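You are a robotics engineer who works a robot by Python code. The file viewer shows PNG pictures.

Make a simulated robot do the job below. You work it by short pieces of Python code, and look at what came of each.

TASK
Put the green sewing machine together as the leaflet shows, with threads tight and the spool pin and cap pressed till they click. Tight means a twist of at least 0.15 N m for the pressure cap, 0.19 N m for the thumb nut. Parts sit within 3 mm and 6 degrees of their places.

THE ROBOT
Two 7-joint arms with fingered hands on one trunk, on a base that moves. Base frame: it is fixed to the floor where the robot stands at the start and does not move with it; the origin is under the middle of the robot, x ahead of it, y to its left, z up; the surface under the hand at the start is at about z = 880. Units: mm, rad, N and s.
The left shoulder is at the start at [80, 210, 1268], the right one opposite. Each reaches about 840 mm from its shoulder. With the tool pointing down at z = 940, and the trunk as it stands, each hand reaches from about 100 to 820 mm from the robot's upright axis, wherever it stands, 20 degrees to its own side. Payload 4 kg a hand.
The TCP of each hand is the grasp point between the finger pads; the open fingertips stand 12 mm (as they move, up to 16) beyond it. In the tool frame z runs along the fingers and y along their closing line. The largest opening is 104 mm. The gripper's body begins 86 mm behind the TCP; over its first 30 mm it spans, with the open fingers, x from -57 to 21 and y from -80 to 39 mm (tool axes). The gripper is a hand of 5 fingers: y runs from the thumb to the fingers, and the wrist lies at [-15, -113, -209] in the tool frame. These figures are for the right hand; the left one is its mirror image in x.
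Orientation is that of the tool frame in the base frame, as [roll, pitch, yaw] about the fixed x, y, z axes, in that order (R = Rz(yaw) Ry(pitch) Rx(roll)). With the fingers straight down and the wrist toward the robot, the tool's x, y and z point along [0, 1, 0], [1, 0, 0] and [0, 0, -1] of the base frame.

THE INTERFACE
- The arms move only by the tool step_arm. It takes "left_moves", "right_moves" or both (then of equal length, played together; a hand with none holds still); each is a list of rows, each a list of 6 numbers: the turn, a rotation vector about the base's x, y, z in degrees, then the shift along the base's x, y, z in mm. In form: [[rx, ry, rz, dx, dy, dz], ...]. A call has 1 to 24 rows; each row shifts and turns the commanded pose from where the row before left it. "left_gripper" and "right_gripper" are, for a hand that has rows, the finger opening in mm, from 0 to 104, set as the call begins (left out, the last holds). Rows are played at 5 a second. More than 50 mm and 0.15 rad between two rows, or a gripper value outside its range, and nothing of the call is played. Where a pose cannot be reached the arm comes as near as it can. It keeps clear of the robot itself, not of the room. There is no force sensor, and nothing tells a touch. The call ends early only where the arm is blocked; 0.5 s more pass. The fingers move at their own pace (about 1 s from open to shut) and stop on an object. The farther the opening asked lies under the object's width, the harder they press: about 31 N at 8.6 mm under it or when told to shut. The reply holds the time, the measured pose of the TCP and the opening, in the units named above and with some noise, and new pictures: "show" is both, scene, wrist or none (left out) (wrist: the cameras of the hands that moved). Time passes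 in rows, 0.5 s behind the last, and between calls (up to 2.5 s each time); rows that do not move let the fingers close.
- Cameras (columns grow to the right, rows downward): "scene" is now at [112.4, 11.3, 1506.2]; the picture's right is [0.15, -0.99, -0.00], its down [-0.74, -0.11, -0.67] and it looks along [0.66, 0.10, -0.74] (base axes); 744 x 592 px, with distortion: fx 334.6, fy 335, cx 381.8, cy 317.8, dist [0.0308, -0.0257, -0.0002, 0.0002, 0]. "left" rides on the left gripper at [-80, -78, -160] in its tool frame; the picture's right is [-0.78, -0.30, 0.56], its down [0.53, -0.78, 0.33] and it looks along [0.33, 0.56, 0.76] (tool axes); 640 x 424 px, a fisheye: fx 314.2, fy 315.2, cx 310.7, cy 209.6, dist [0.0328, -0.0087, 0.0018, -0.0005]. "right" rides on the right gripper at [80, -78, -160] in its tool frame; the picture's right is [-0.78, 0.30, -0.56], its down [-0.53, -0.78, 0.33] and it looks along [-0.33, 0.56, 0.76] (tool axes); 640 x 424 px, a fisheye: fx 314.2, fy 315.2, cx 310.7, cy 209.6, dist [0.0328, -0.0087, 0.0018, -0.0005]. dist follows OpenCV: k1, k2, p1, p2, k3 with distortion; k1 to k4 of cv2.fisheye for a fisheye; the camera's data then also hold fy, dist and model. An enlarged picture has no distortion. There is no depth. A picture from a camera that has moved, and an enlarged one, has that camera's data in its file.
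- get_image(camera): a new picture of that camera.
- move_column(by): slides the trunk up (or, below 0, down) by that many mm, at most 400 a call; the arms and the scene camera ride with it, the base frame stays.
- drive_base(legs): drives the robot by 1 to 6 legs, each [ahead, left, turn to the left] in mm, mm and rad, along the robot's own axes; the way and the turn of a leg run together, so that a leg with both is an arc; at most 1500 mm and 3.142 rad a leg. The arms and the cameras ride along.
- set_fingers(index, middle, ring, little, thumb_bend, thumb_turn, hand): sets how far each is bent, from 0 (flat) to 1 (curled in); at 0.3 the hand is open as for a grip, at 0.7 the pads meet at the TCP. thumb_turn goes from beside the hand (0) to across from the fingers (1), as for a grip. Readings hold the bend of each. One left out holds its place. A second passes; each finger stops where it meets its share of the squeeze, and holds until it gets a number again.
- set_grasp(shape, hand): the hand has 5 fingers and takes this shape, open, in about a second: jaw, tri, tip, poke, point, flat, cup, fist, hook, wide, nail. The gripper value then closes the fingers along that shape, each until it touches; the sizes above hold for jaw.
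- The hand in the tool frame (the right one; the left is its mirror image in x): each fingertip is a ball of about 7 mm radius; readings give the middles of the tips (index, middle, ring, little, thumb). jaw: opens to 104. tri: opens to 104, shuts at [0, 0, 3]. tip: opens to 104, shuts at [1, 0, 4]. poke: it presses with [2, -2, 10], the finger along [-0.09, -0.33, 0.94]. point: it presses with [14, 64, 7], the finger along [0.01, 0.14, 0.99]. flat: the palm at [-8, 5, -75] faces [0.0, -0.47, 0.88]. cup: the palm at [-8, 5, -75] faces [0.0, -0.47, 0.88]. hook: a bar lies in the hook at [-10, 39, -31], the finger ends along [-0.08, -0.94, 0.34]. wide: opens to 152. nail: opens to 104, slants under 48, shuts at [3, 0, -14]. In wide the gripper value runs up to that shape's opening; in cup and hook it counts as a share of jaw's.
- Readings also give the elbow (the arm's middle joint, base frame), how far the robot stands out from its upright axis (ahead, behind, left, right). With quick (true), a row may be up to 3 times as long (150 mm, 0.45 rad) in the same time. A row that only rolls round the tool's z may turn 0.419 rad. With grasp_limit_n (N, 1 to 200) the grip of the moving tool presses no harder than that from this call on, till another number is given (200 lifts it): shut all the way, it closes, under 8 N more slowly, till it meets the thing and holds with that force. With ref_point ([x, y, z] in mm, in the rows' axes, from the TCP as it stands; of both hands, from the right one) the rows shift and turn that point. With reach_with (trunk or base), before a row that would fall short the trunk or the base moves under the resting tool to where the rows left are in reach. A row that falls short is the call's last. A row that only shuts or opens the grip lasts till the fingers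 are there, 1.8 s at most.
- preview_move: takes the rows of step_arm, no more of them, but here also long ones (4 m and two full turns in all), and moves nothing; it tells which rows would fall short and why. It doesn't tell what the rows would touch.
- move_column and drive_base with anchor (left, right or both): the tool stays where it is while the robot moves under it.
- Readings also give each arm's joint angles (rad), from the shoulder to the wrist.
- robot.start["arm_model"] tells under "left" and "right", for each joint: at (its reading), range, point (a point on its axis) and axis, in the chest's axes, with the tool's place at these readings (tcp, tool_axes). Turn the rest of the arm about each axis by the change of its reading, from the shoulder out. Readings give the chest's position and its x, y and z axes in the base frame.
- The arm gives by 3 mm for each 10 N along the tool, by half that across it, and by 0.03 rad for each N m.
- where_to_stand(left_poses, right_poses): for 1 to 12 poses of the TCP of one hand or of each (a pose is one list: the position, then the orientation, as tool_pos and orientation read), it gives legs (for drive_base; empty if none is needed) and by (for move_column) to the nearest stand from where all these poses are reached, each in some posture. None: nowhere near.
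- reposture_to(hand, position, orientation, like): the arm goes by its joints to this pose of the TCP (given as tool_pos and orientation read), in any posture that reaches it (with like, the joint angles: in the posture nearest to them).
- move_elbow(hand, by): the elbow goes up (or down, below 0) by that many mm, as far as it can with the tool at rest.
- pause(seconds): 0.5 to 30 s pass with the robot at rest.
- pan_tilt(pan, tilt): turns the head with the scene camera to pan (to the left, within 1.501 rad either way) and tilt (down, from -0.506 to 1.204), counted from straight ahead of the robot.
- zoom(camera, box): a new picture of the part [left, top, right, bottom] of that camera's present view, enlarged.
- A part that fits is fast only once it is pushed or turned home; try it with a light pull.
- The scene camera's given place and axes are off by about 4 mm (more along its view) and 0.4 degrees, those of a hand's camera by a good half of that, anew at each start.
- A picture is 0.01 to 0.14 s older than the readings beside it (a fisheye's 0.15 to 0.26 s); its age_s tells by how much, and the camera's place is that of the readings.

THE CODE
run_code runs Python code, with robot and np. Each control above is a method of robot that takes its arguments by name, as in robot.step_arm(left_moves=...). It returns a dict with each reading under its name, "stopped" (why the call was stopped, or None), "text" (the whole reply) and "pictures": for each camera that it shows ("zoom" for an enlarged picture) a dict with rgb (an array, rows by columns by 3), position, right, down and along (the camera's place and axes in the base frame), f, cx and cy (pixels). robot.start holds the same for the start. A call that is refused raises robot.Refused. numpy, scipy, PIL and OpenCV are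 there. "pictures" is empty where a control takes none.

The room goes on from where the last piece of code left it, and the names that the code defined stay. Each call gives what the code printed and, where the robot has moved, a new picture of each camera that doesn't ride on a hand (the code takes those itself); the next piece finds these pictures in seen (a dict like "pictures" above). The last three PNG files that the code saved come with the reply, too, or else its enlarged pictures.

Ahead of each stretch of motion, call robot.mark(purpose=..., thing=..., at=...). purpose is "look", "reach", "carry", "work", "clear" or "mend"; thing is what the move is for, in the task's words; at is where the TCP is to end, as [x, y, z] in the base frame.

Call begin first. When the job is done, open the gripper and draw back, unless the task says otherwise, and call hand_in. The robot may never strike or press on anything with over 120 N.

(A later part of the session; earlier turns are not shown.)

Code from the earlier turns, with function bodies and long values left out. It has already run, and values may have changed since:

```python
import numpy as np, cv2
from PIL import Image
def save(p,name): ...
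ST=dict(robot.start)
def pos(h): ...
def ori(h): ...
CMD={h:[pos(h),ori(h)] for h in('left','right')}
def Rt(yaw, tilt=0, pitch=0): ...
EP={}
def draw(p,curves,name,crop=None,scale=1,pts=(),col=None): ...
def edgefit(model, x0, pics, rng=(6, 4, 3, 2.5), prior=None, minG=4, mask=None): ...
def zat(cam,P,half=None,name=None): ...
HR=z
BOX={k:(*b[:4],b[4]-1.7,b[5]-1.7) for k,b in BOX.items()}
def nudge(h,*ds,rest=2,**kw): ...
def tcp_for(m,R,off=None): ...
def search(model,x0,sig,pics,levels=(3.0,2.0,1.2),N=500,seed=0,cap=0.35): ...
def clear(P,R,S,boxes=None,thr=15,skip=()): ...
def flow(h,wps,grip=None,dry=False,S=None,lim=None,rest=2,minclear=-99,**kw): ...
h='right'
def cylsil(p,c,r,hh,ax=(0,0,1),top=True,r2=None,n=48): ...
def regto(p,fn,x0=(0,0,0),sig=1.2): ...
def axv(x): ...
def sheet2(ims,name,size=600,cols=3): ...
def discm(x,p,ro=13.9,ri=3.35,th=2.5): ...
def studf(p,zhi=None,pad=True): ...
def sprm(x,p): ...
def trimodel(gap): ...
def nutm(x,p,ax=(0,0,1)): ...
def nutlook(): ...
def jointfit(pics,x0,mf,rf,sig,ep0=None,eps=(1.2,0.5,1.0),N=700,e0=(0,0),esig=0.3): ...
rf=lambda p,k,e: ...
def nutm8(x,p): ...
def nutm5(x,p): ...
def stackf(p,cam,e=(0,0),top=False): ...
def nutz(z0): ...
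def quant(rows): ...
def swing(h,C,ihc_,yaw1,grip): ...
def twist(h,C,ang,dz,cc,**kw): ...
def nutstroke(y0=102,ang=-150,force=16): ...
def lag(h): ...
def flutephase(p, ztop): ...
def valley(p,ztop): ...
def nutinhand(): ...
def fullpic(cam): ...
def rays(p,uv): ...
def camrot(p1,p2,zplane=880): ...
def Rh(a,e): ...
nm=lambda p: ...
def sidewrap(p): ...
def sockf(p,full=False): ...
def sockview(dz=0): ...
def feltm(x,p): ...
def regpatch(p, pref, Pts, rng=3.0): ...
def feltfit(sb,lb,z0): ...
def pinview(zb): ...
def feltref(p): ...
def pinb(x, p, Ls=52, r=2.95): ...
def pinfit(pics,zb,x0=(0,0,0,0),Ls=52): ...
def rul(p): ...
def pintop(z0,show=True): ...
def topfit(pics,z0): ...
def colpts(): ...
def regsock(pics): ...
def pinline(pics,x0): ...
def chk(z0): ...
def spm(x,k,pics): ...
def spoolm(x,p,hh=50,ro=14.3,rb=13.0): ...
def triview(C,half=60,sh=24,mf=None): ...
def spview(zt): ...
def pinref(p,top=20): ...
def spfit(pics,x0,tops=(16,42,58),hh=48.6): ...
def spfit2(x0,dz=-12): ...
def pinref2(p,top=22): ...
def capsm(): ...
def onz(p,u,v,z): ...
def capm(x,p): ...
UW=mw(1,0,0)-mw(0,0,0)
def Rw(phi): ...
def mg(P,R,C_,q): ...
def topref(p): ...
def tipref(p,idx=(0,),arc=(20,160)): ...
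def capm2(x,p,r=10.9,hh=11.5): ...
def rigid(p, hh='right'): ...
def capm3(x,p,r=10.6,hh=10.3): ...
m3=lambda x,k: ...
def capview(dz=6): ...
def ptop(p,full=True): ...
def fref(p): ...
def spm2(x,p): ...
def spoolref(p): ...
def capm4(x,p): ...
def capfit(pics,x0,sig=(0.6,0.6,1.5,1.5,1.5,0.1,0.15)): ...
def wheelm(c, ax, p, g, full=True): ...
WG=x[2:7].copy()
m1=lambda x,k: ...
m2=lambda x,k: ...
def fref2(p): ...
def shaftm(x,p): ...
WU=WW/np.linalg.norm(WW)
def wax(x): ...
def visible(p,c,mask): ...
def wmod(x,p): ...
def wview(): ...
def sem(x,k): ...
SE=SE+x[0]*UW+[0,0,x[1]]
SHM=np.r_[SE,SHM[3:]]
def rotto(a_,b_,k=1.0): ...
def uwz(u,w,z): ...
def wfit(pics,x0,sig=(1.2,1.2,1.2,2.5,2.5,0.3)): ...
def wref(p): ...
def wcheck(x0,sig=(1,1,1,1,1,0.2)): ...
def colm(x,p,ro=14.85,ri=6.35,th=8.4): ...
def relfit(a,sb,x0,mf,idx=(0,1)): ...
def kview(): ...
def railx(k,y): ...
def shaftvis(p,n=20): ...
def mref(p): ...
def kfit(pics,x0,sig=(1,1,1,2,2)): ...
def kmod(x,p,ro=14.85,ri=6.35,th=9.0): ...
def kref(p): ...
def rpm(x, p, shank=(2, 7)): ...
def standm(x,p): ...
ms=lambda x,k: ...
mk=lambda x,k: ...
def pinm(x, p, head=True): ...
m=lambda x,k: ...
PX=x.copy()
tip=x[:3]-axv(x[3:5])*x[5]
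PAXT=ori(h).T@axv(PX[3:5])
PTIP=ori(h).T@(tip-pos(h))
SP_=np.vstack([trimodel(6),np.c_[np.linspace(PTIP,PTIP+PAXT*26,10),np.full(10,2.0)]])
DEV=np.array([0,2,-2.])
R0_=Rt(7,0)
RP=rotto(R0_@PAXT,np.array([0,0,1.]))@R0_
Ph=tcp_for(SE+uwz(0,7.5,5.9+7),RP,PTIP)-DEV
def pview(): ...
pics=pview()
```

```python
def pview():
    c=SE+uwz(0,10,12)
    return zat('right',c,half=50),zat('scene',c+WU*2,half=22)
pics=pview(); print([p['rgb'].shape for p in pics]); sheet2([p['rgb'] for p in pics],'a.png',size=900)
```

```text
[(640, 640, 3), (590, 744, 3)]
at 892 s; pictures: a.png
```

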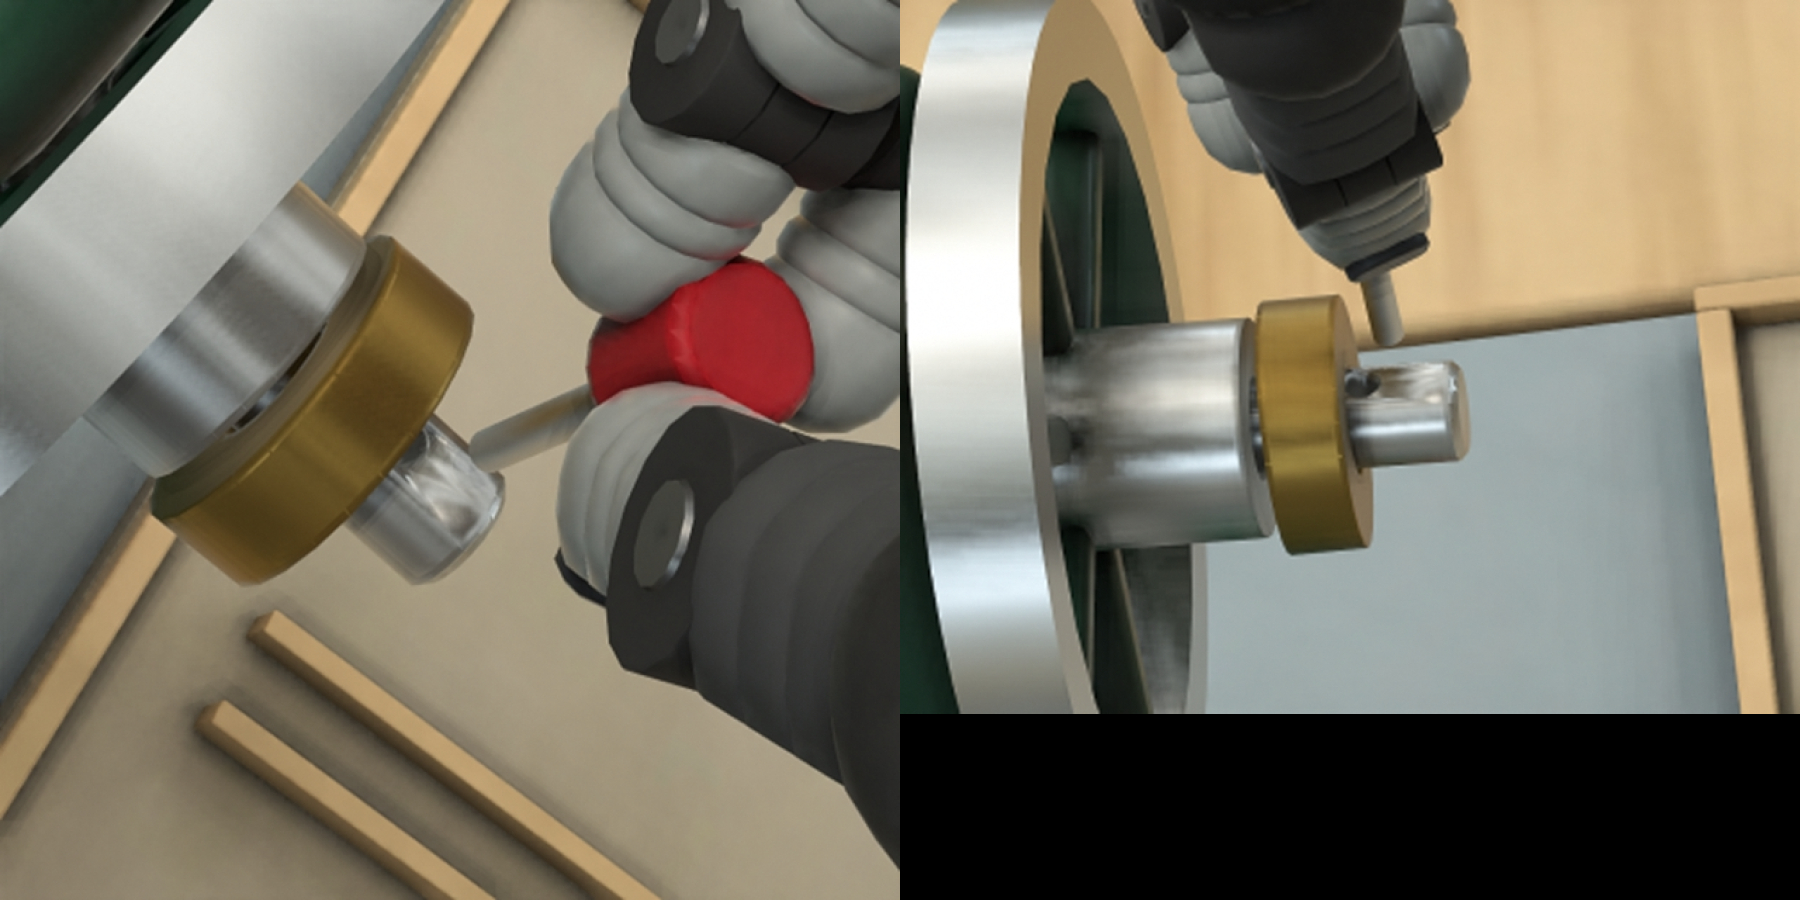

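```python
def sref(p):
    s=cylsil(p,SE+WU*1.0,5.9,9.0,-WU); o=[np.linspace(q[0],q[-1],16) for q in s[2:]]
    m=shaftm(SHM,p); hub=cylsil(p,SE+WU*25.2,WG[1] if False else HR,8,-WU)
    return o+[m[2],m[3]]+[np.linspace(q[0],q[-1],14) for q in hub[2:]]
print(WG, BOX['hubM'])
```

```text
[15.63 51.98 41.81 12.   13.22] (-10.6, 15.4, -268.1, -252, 1063, 1089.2)
at 892 s; pictures: none, as the robot has not moved
```

```python
HR=13.2
def pmod(x,p,head=None):
    # x: tip xyz, lean(2)
    ax=axv(x[3:5]); t0=np.array(x[:3]); top=t0+ax*37.8; o=[]
    hv=(x[2]-SE[2]-5.9)
    if p['cam']=='right':
        s=cylsil(p,top-ax*0.5,6.35,11.3,ax); o+=[s[1][6:-6],s[0]]
        t=cylsil(p,t0+ax*17,1.95,16.4-max(0,-hv+1),ax)
    else:
        t=cylsil(p,t0+ax*max(9,-hv+6),1.95,max(9,-hv+6)-0.6-max(0,-hv+1),ax)
    o+=[np.linspace(q[0],q[-1],30) for q in t[2:]]
    if hv>-0.5: o+=[cylsil(p,t0+ax*5,1.5,5,ax)[1][::2]]
    return o
def pfit(pics,x0=None,sig=(1,1,1,1.5,1.5),prior=(3,3,3,2,2)):
    for p_,s_ in zip(pics,(2.0,0.5)): regto(p_,sref,sig=s_)
    if x0 is None:
        ax=ori(h)@PAXT; x0=np.r_[pos(h)+ori(h)@PTIP,np.degrees(np.arctan(ax[:2]/ax[2]))]
    d=x0[:3]-SE; print('by readings (u,w,z above shaft top)',np.round([d@UW,d@WU,d[2]-5.9],2),x0[3:5])
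    m=lambda x,k:pmod(x,pics[k]); x=search(m,x0,sig,pics,N=400); x=edgefit(m,x,pics,rng=(3,2),prior=prior)
    d=x[:3]-SE; print('tip (u,w,z above shaft top)',np.round([d@UW,d@WU,d[2]-5.9],2),'lean',x[3:5],'EP',[EP[p['ep']][:3] for p in pics])
    sheet2([draw(p_,m(x,k)+sref(p_),None) for k,p_ in enumerate(pics)],'a.png',size=900); return x
x=pfit(pics)
```

```text
search [-0.25 -0.26] 51.0
fit [-0.21 -0.29] med res 0.18 n 61
search [ 0.65 -0.08] 81.2
fit [0.52 0.05] med res 0.34 n 83
by readings (u,w,z above shaft top) [1.29 8.81 5.32] [ 0.03 -0.4 ]
search [ 655.51   75.27 1088.59   -0.59    1.15] 149.1
fit [ 655.72   75.34 1088.29   -0.49    0.77] med res 0.59 n 152
tip (u,w,z above shaft top) [0.35 6.78 6.25] lean [-0.49  0.77] EP [array([0.32, 0.03, 0.15]), array([ 0.02, -0.52, -0.03])]
at 892 s; pictures: a.png
```

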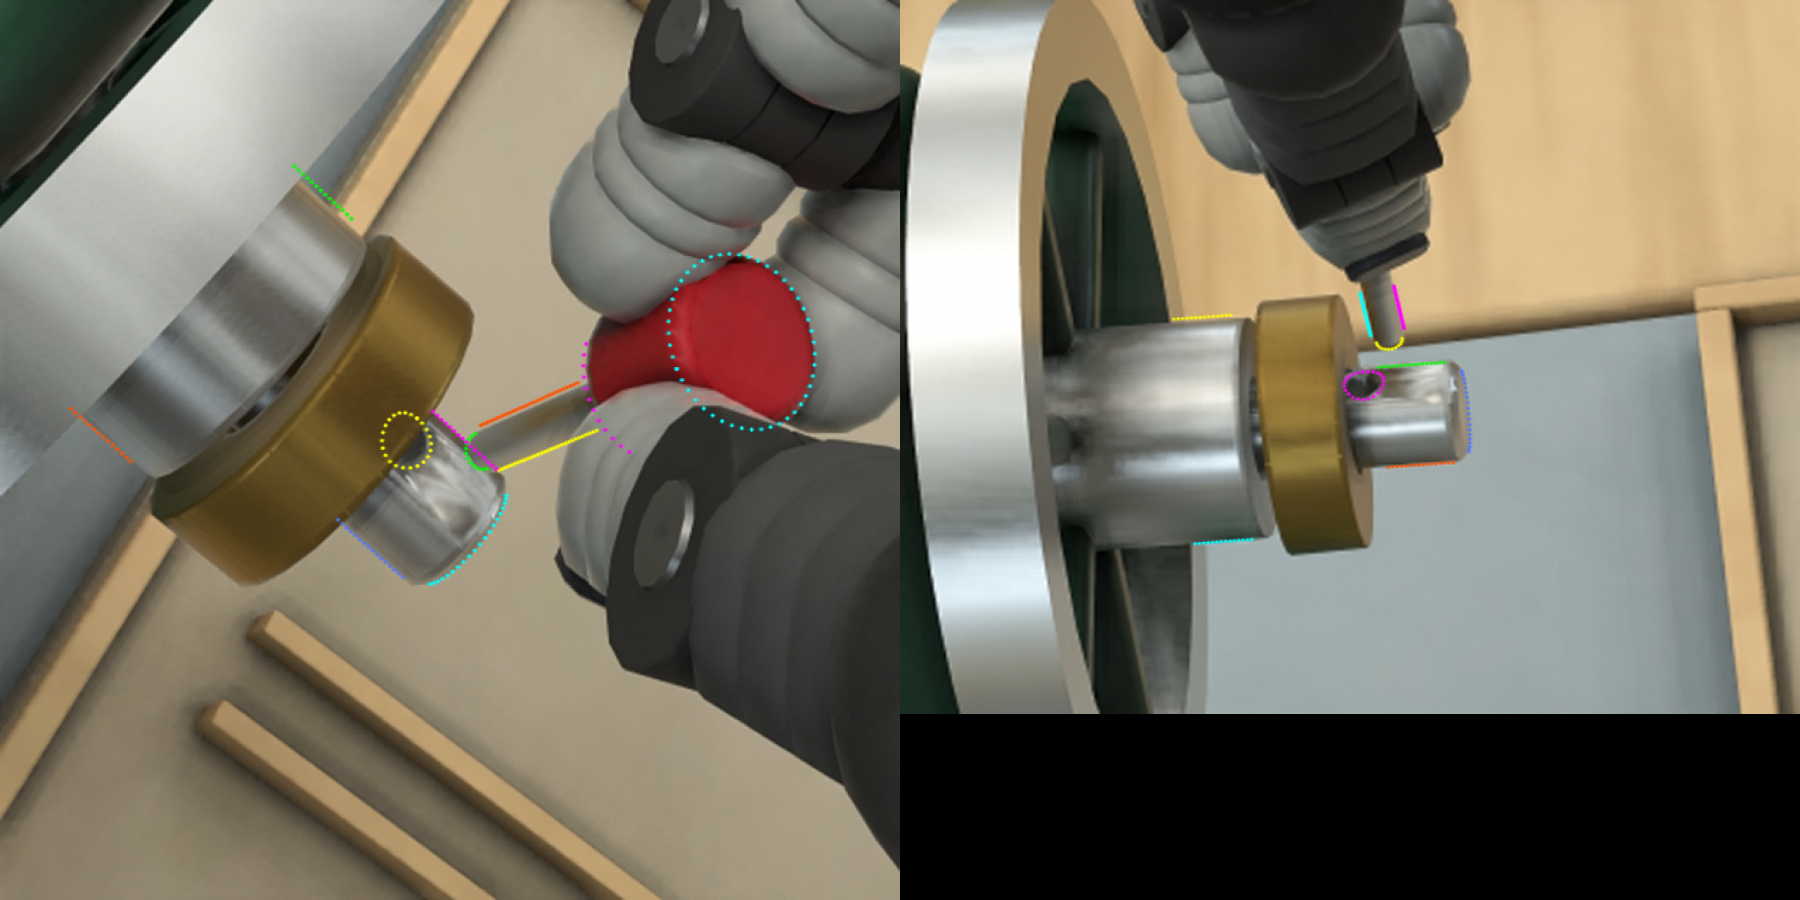

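```python
PTIP2=ori(h).T@(x[:3]-pos(h))
robot.mark(purpose='work',thing='brass collar (ease it against the hub with the red pin)',at=[float(v) for v in pos(h)+uwz(0,6,-4)])
nudge(h,uwz(0,1.2,-2.6),uwz(0,1.4,-1.4),uwz(0,1.3,0),uwz(0,1.2,0),uwz(0,1.0,0),rest=3)
pics=pview()
ax=ori(h)@PAXT
def px0(): 
    ax=ori(h)@PAXT; return np.r_[pos(h)+ori(h)@PTIP2,np.degrees(np.arctan(ax[:2]/ax[2]))]
x=pfit(pics,px0())
```

```text
right t 893.3 pos [ 653.2   81.7 1119.9] dev [ 0.32  2.78 -2.59] rot dev [ 0.4   0.03 -0.25] gap 5.1
search [ 0.56 -0.06] 49.9
fit [ 0.54 -0.02] med res 0.01 n 58
search [ 0.58 -0.11] 85.3
fit [0.44 0.01] med res 0.43 n 90
by readings (u,w,z above shaft top) [-0.73 12.6   3.35] [ 0.03 -0.4 ]
search [ 656.09   80.22 1085.5    -0.19    0.9 ] 131.5
fit [ 656.29   80.29 1085.13   -0.45    0.67] med res 0.43 n 154
tip (u,w,z above shaft top) [ 0.42 11.75  3.1 ] lean [-0.45  0.67] EP [array([-0.31, -0.44,  0.01]), array([ 0.03, -0.44, -0.01])]
at 893 s; pictures: scene, a.png
```

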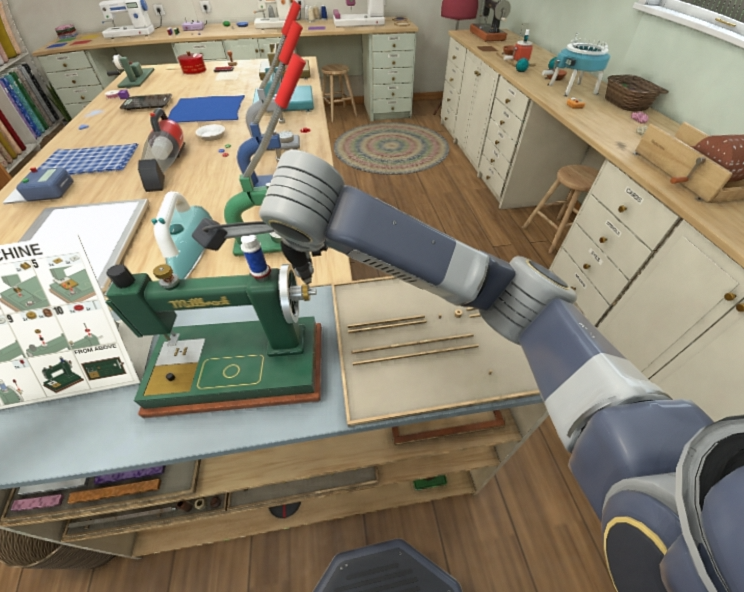

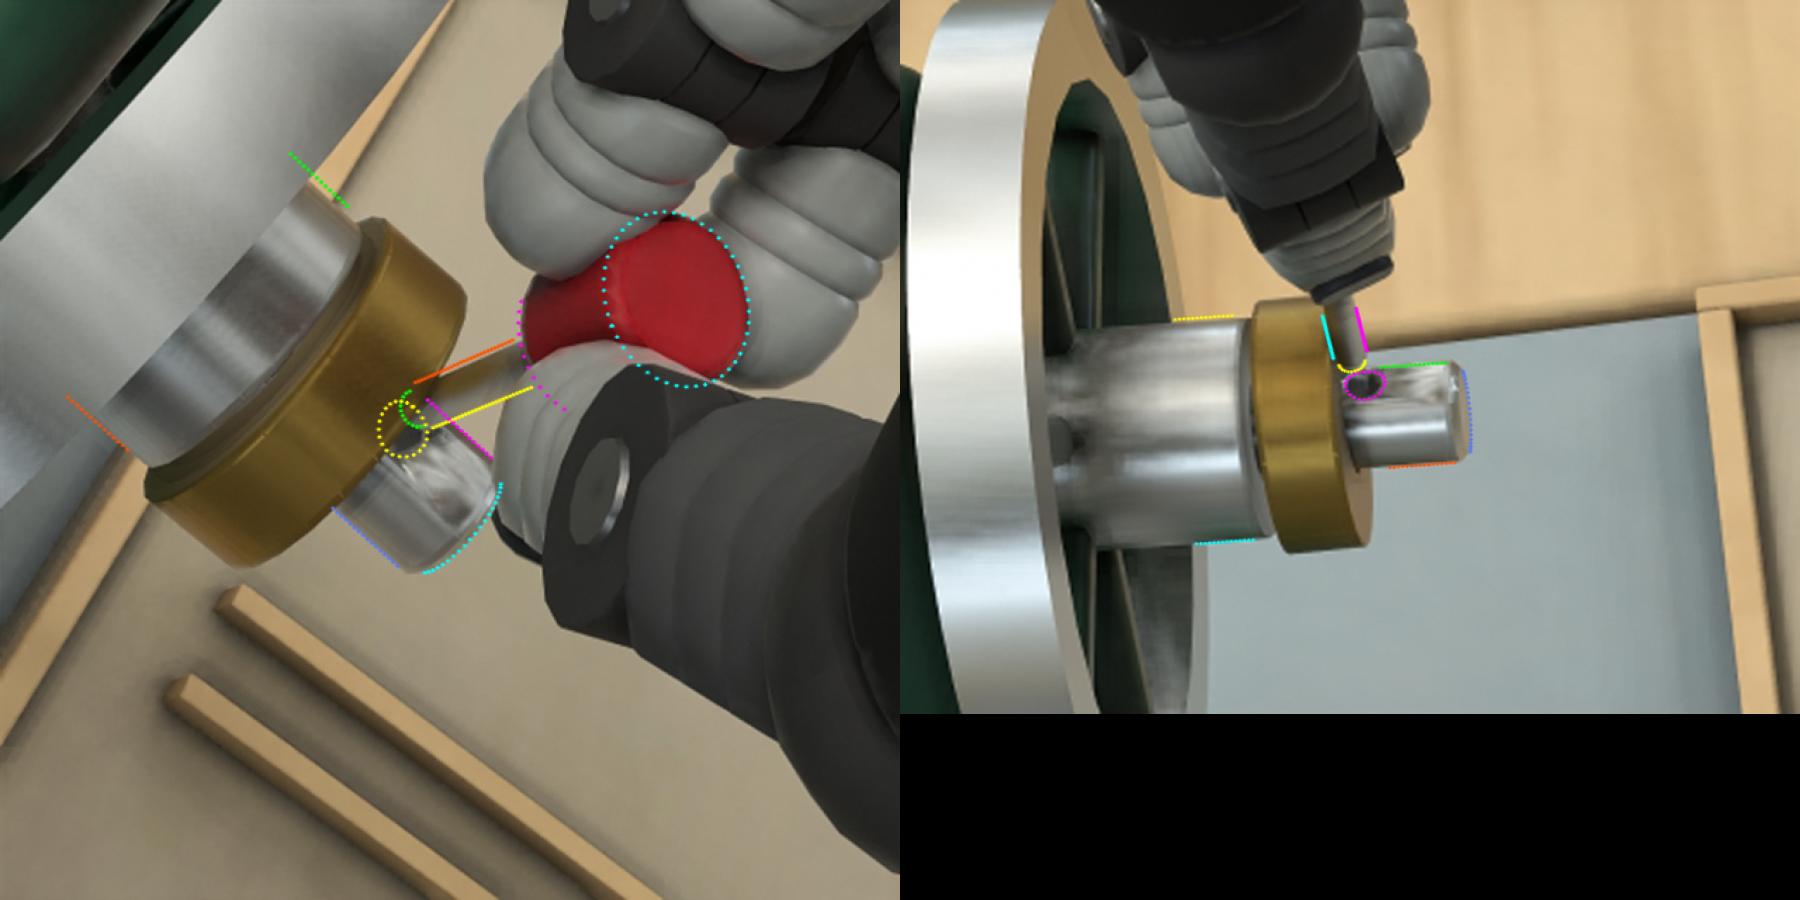

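```python
nudge(h,uwz(0,0.3,-1.7),uwz(0,0.8,0),uwz(0,0.7,0),rest=3)
pics=pview(); x0=x.copy(); x0[:3]+=uwz(0,1.5,-1.7); x=pfit(pics,x0)
```

```text
right t 894.6 pos [ 652.9   81.3 1117.5] dev [-0.16  0.59 -3.29] rot dev [ 0.4   0.03 -0.25] gap 5.1
search [0.58 0.46] 46.5
fit [0.65 0.35] med res 0.24 n 58
search [ 0.43 -0.2 ] 83.0
fit [ 0.4  -0.02] med res 0.34 n 91
by readings (u,w,z above shaft top) [ 0.42 13.25  1.4 ] [-0.45  0.67]
search [ 656.21   81.31 1083.28    0.49    0.08] 128.1
fit [ 656.36   81.24 1083.23   -0.04    0.34] med res 0.37 n 152
tip (u,w,z above shaft top) [ 0.4  12.71  1.19] lean [-0.04  0.34] EP [array([-0.63, -0.33, -0.19]), array([ 0.05, -0.4 ,  0.02])]
at 895 s; pictures: scene, a.png
```

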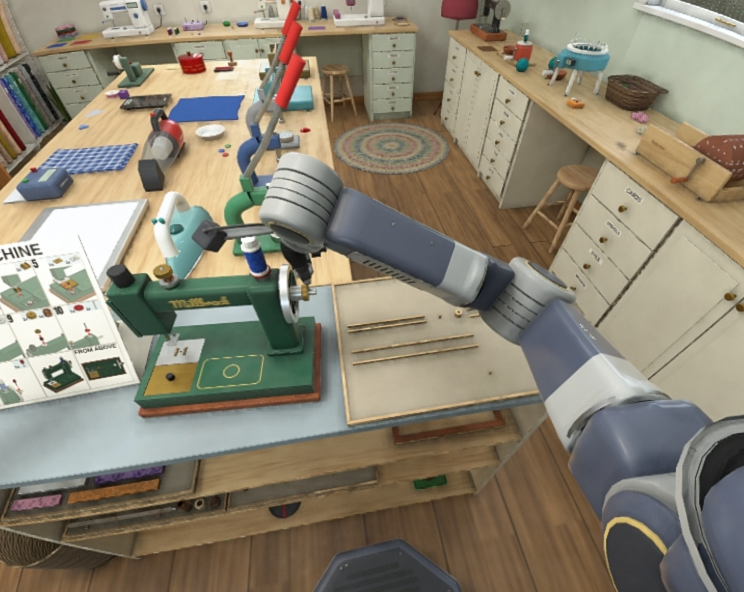

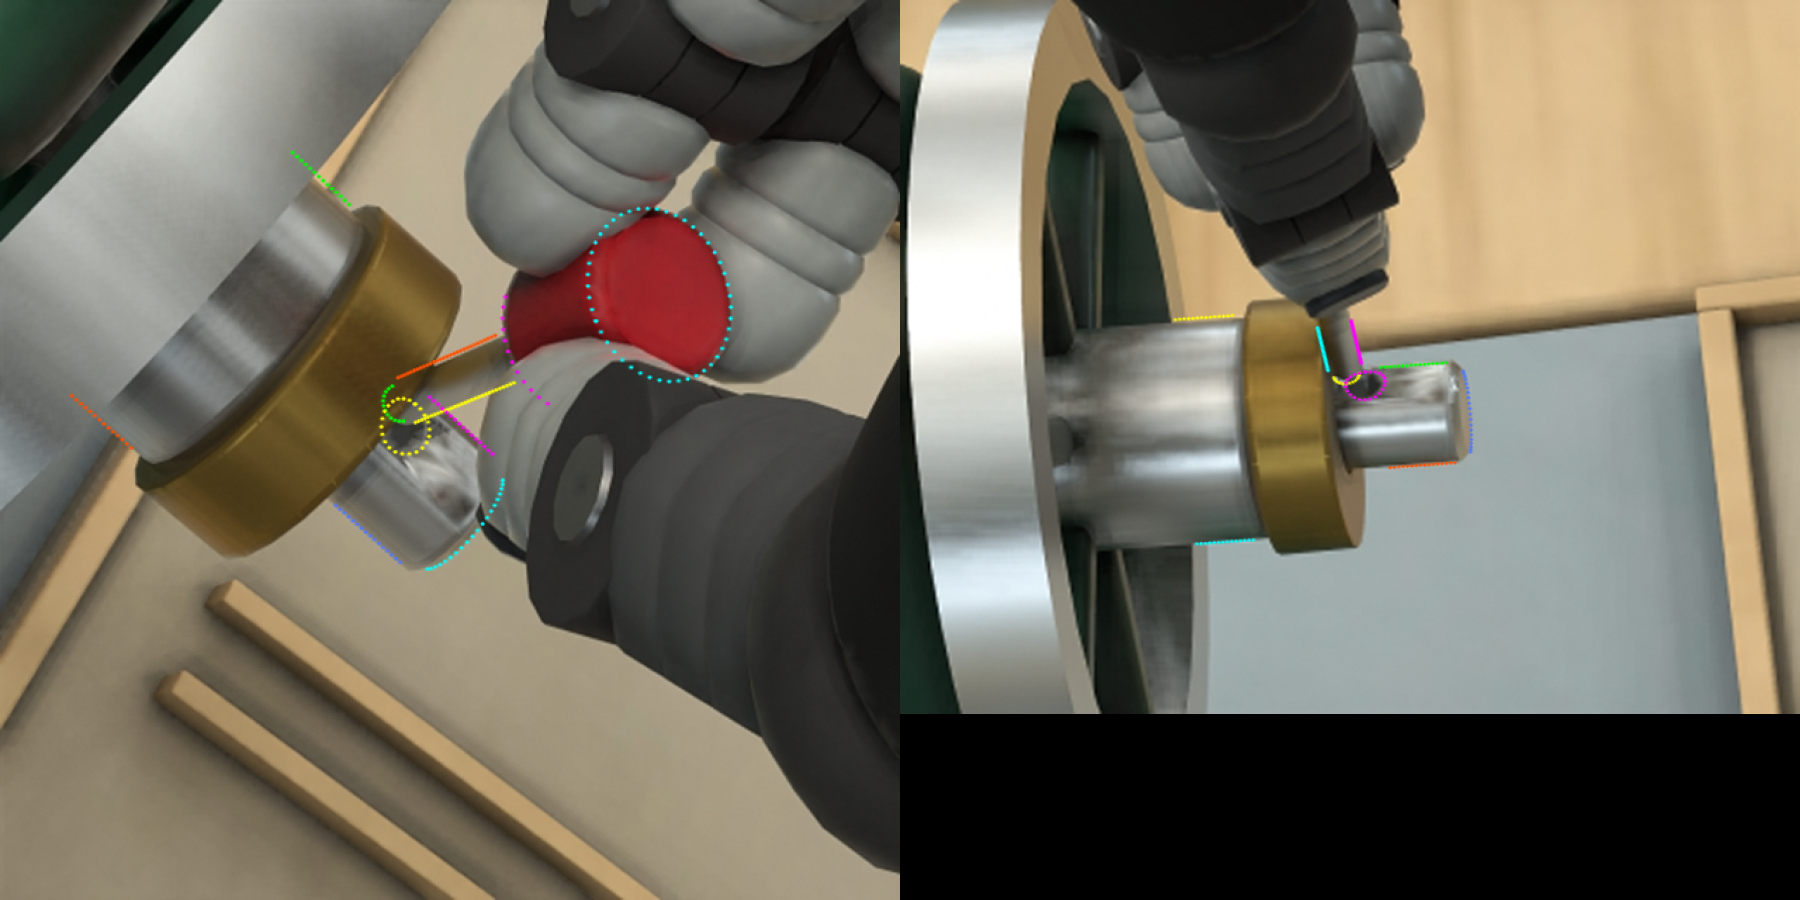

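```python
nudge(h,uwz(0,0.9,0),rest=2)
robot.mark(purpose='carry',thing='red pin',at=[float(v) for v in pos(h)+uwz(0,-2.6,0)])
nudge(h,uwz(-0.1,-1.2,0),uwz(-0.1,-1.1,0),rest=3)
pics=pview(); x0=x.copy(); x0[:3]+=uwz(0,-1.8,0); x=pfit(pics,x0)
```

```text
right t 895.5 pos [ 652.7   82.6 1117.3] dev [-0.45  0.99 -3.49] rot dev [ 0.4   0.03 -0.25] gap 5.1
right t 896.9 pos [ 651.4   80.5 1120.1] dev [-1.32  1.16 -0.69] rot dev [ 0.4   0.03 -0.25] gap 5.1
search [ 0.26 -0.95] 50.1
fit [ 0.18 -0.88] med res 0.21 n 59
search [ 0.45 -0.21] 83.0
fit [ 0.4  -0.06] med res 0.42 n 92
by readings (u,w,z above shaft top) [ 0.4  10.91  1.19] [-0.04  0.34]
search [ 656.1    79.87 1083.79   -1.39    1.33] 143.3
fit [ 655.7    79.81 1084.33   -1.64    2.01] med res 0.45 n 172
tip (u,w,z above shaft top) [-0.11 11.22  2.29] lean [-1.64  2.01] EP [array([ 0.49, -0.58,  0.48]), array([ 0.08, -0.39,  0.05])]
at 897 s; pictures: scene, a.png
```

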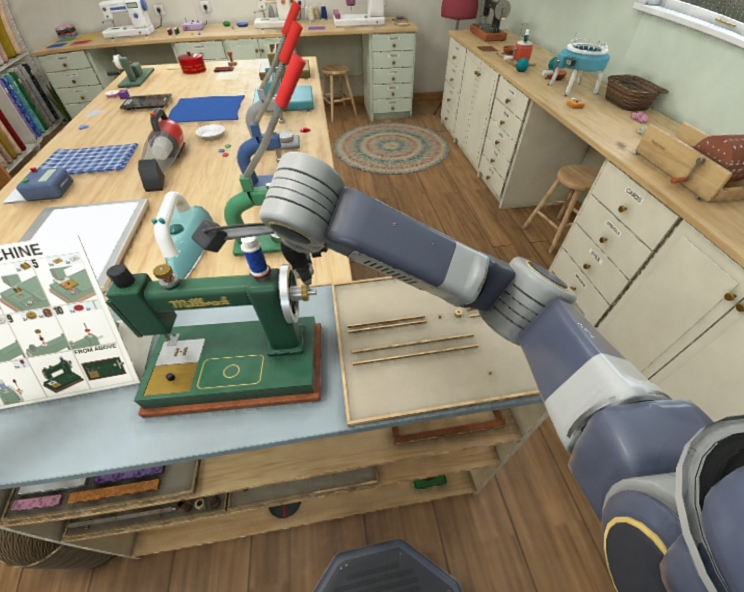

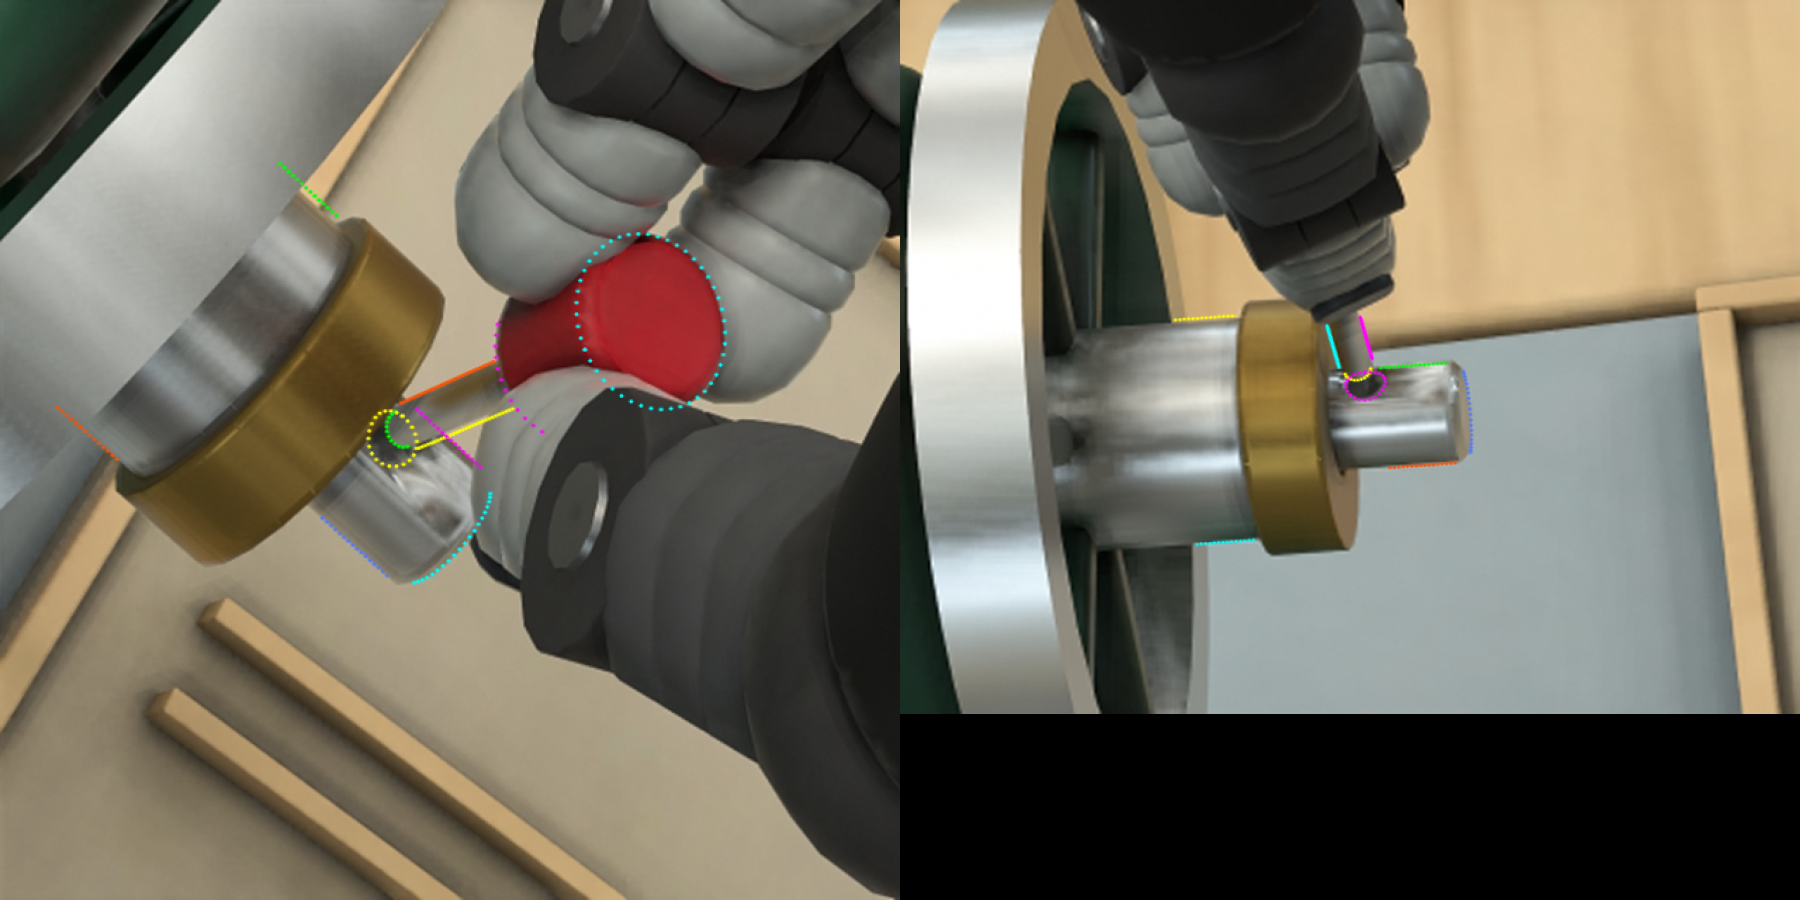

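```python
robot.mark(purpose='work',thing='red pin (into the cross hole)',at=[float(v) for v in pos(h)+[0,0,-19]])
nudge(h,uwz(0,-0.3,-1.5),uwz(0,0,-1.5),uwz(0,0,-1.5),uwz(0,0,-1.5),rest=3)
pics=pview(); x0=x.copy(); x0[:3]+=uwz(0,-0.3,-6); x=pfit(pics,x0); print(ST['right_fingertips'])
```

```text
right t 898.4 pos [ 652.7   82.  1112. ] dev [ 0.01  2.96 -2.79] rot dev [ 0.4   0.03 -0.25] gap 5.2
search [-0.4   0.47] 39.2
fit [-0.45  0.41] med res 0.29 n 50
search [ 0.54 -0.12] 76.7
fit [0.45 0.02] med res 0.47 n 84
by readings (u,w,z above shaft top) [-0.11 10.92 -3.71] [-1.64  2.01]
search [ 655.3    79.88 1077.16   -0.42    1.96] 104.0
fit [ 655.51   80.04 1077.33   -1.45    1.81] med res 0.43 n 137
tip (u,w,z above shaft top) [-0.32 11.44 -4.71] lean [-1.45  1.81] EP [array([-0.01,  0.56, -0.23]), array([ 0.03, -0.45, -0.01])]
[[8.8, 8.7, 4.4], [-8.8, 9.4, 2.7], [-25.2, -3.9, -64.7], [-36.7, -5.4, -70.7], [-0.2, -8.8, 3.1]]
at 898 s; pictures: scene, a.png
```

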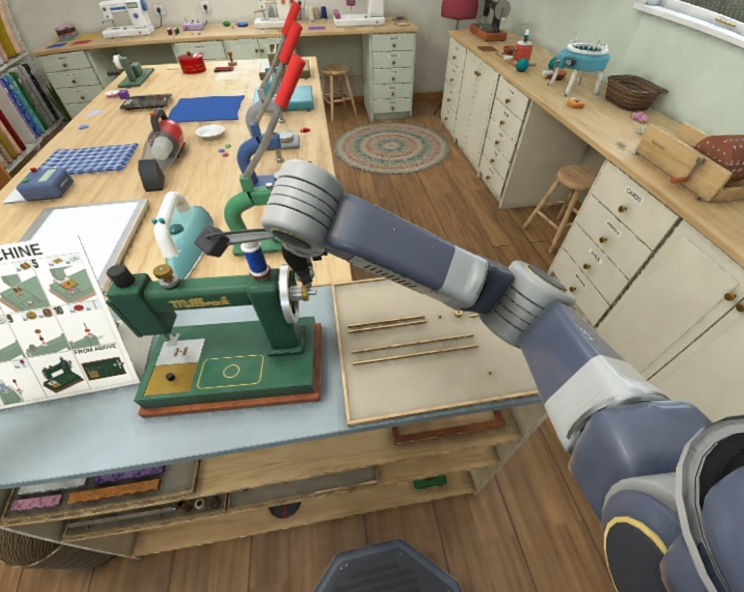

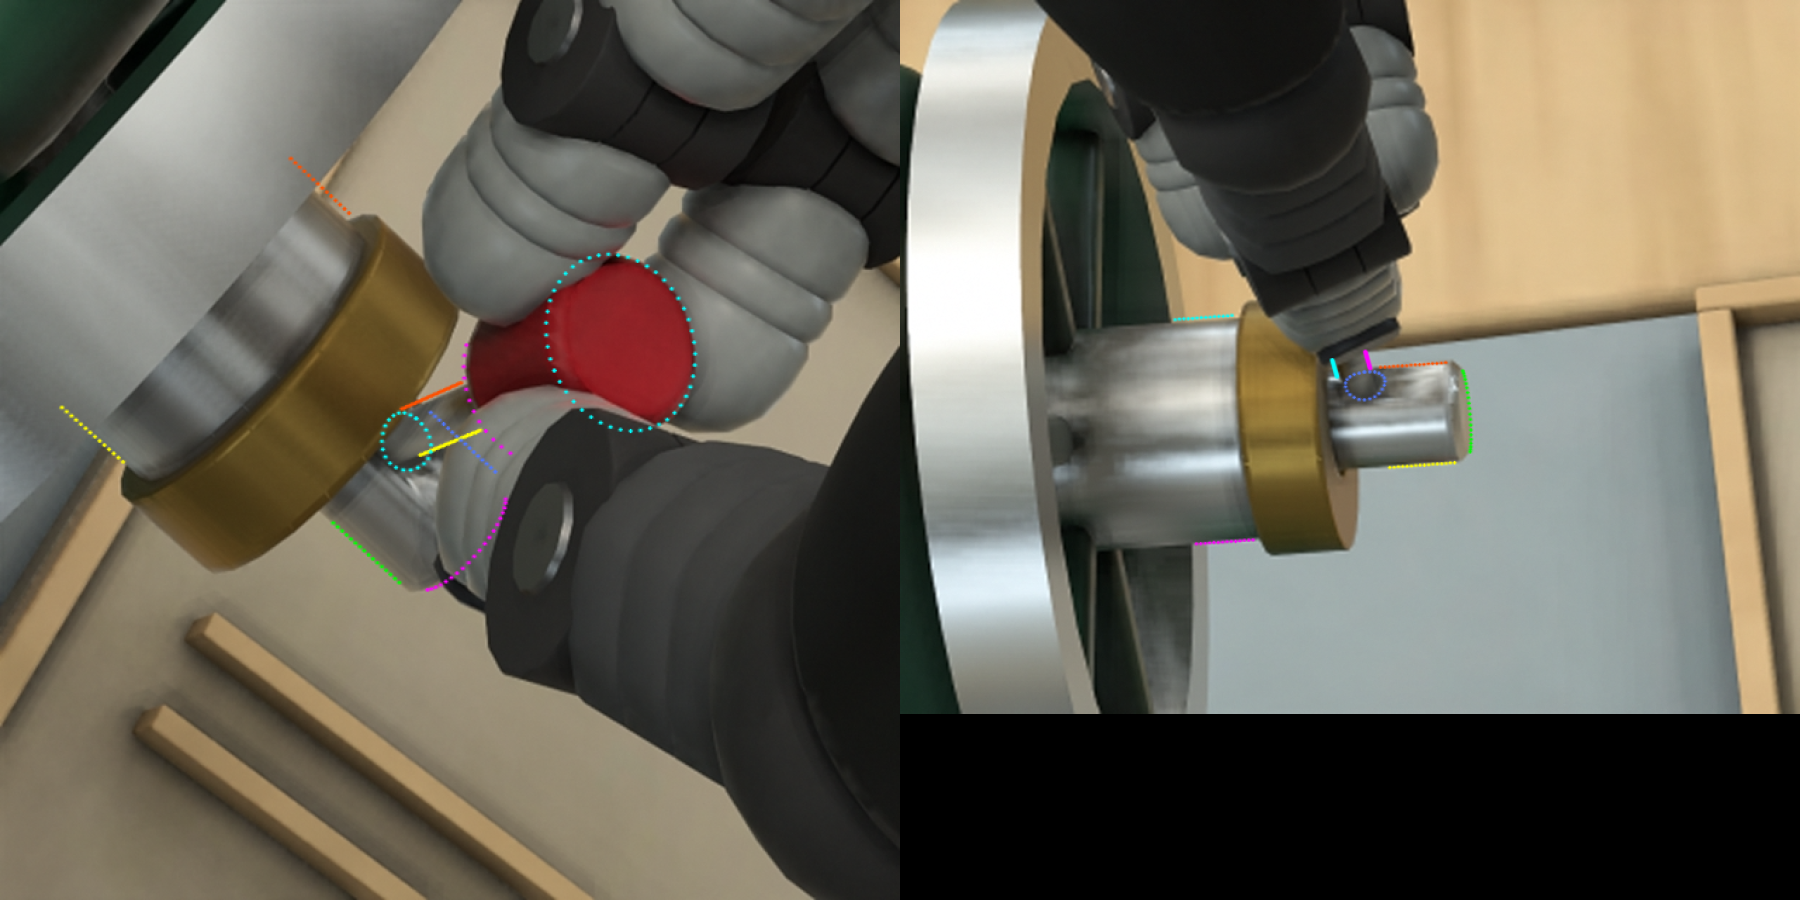

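```python
nudge(h,uwz(0.3,-0.6,-2),uwz(0.3,-0.5,-2),uwz(0.2,0,-2),uwz(0,0,-2),uwz(0,0,-1.5),rest=3)
pics=pview(); x0=x.copy(); x0[:3]+=uwz(0,-0.3,-9.5); x0[3:5]*=0.4
def pmod(x,p,head=None):
    ax=axv(x[3:5]); t0=np.array(x[:3]); top=t0+ax*37.8; o=[]
    hv=(x[2]-SE[2]-5.9)
    if p['cam']=='right':
        s=cylsil(p,top-ax*0.5,6.35,11.3,ax); o+=[s[1][6:-6],s[0]]
    else:
        o+=[cylsil(p,t0+ax*5,1.5,5,ax)[1][::2]]
    return o
x=pfit(pics,x0,prior=(0.5,0.5,3,1.5,1.5),sig=(0.4,0.4,1,1,1)); print(ST['right_fingertips'])
```

```text
right t 900.7 pos [ 652.7   79.5 1102.5] dev [-0.68  1.63 -2.79] rot dev [ 0.51  0.05 -0.25] gap 5.2
search [ 0.19 -0.07] 37.9
fit [ 0.18 -0.15] med res 0.35 n 47
search [ 0.49 -0.16] 70.6
fit [0.44 0.  ] med res 0.38 n 81
by readings (u,w,z above shaft top) [ -0.32  11.14 -14.21] [-0.58  0.73]
search [ 655.89   79.04 1068.41   -2.33   -0.21] 44.4
fit [ 656.91   79.34 1067.63   -3.44   -1.33] med res 0.53 n 61
tip (u,w,z above shaft top) [  1.14  10.88 -14.41] lean [-3.44 -1.33] EP [array([-0.  , -0.22,  0.09]), array([ 0.04, -0.43, -0.  ])]
[[8.8, 8.7, 4.4], [-8.8, 9.4, 2.7], [-25.2, -3.9, -64.7], [-36.7, -5.4, -70.7], [-0.2, -8.8, 3.1]]
at 901 s; pictures: scene, a.png
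```

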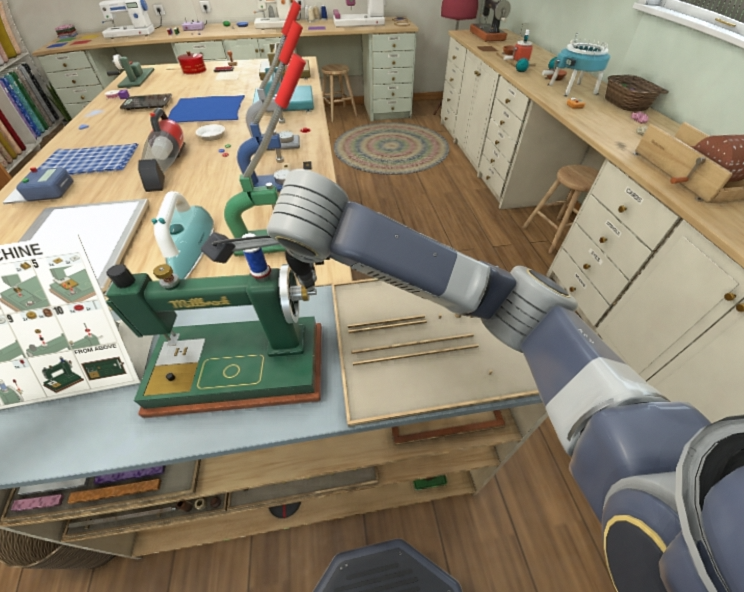

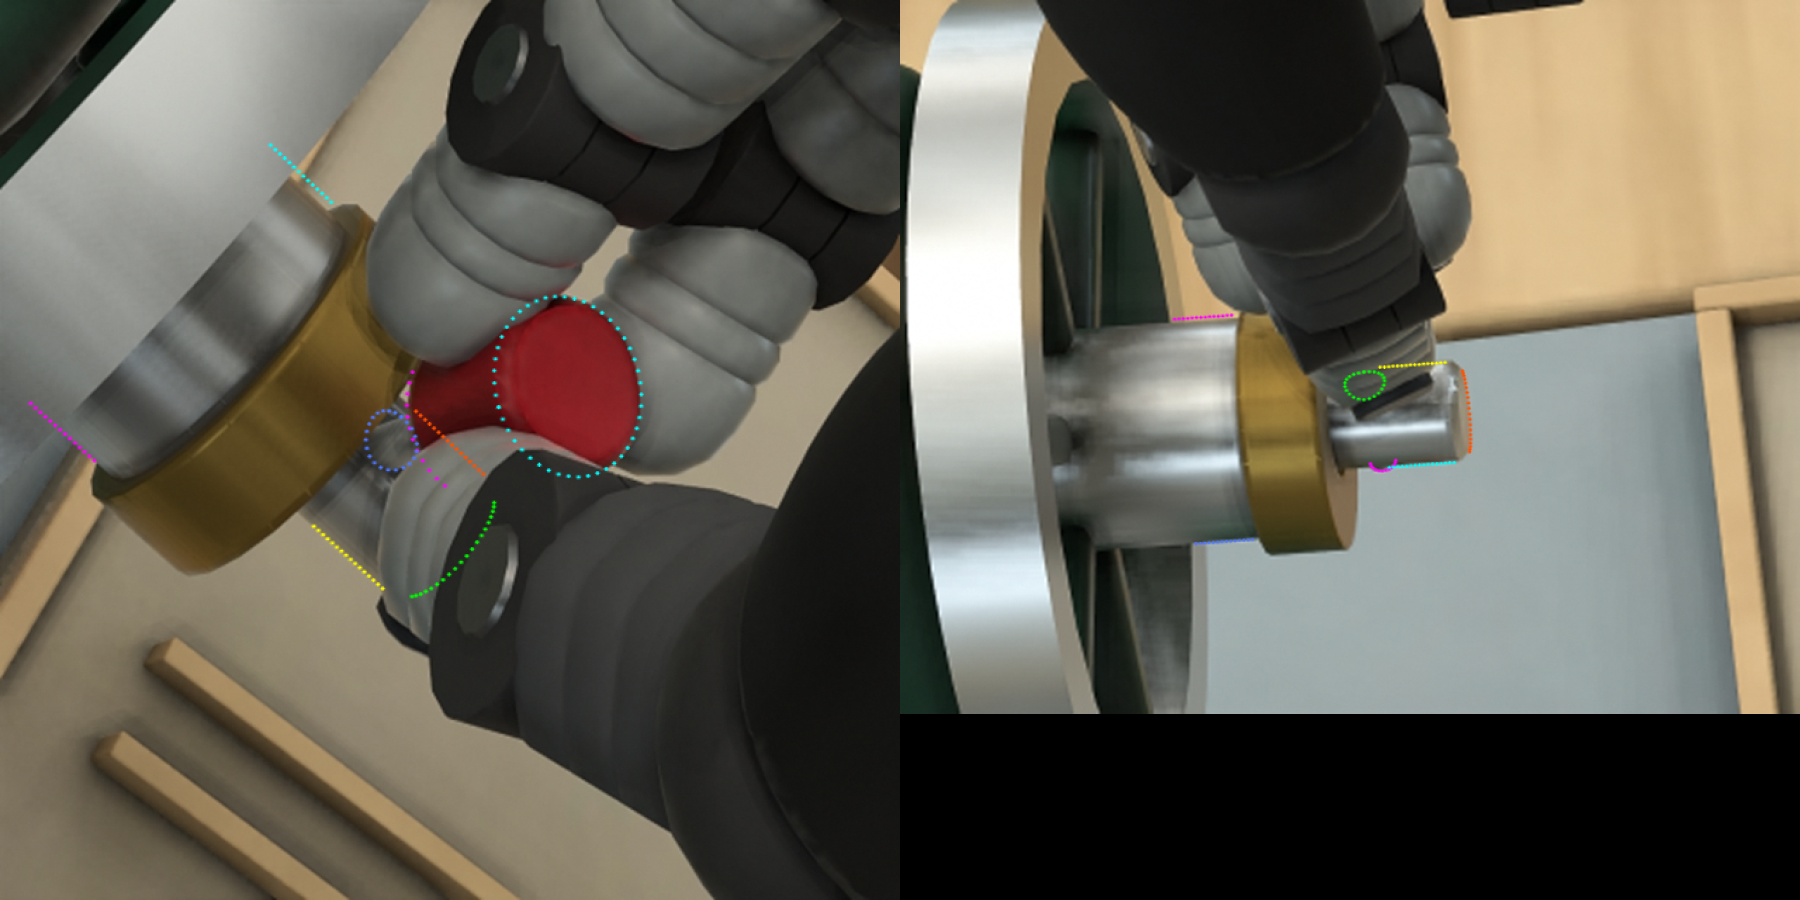

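```python
import glob,os
print([(f,Image.open(f).size) for f in sorted(glob.glob('*.png'))])
z=robot.zoom(camera='scene',box=[0,320,130,424])['pictures']['zoom']; save(z,'b.png')
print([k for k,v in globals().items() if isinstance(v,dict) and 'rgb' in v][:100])
```

```text
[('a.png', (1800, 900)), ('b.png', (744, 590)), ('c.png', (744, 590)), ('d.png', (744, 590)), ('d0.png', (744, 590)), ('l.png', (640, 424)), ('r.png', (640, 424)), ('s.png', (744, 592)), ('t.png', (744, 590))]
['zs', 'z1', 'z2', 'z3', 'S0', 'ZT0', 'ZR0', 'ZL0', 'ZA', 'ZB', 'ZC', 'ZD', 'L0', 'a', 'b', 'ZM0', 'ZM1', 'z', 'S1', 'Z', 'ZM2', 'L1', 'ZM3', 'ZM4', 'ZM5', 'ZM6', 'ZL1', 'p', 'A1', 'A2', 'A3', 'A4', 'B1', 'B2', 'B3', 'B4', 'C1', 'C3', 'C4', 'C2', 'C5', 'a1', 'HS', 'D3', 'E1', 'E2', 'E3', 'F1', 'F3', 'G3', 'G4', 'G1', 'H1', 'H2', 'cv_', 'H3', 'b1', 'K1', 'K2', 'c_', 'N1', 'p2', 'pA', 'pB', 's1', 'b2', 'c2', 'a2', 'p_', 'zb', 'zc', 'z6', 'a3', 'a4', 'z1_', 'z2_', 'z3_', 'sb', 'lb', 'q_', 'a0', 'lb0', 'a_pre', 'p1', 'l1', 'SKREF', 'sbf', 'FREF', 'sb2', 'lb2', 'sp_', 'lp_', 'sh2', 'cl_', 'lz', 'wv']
at 901 s; pictures: b.png
```

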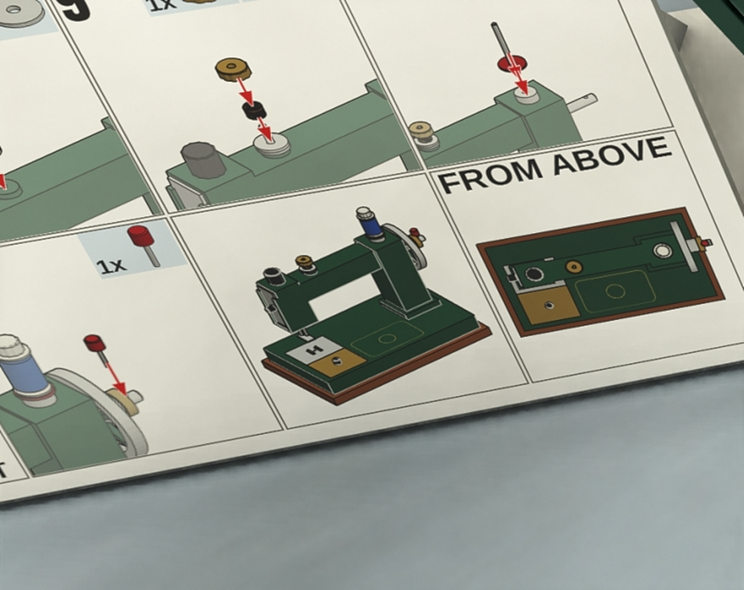

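```python
z1_=robot.zoom(camera='scene',box=[58,350,84,370.7])['pictures']['zoom']; z2_=robot.zoom(camera='scene',box=[104,350,130,370.7])['pictures']['zoom']; z3_=robot.zoom(camera='scene',box=[2,374,36,401])['pictures']['zoom']
sheet2([z1_['rgb'],z2_['rgb'],z3_['rgb']],'a.png',size=660)
```

```text
at 901 s; pictures: a.png
```

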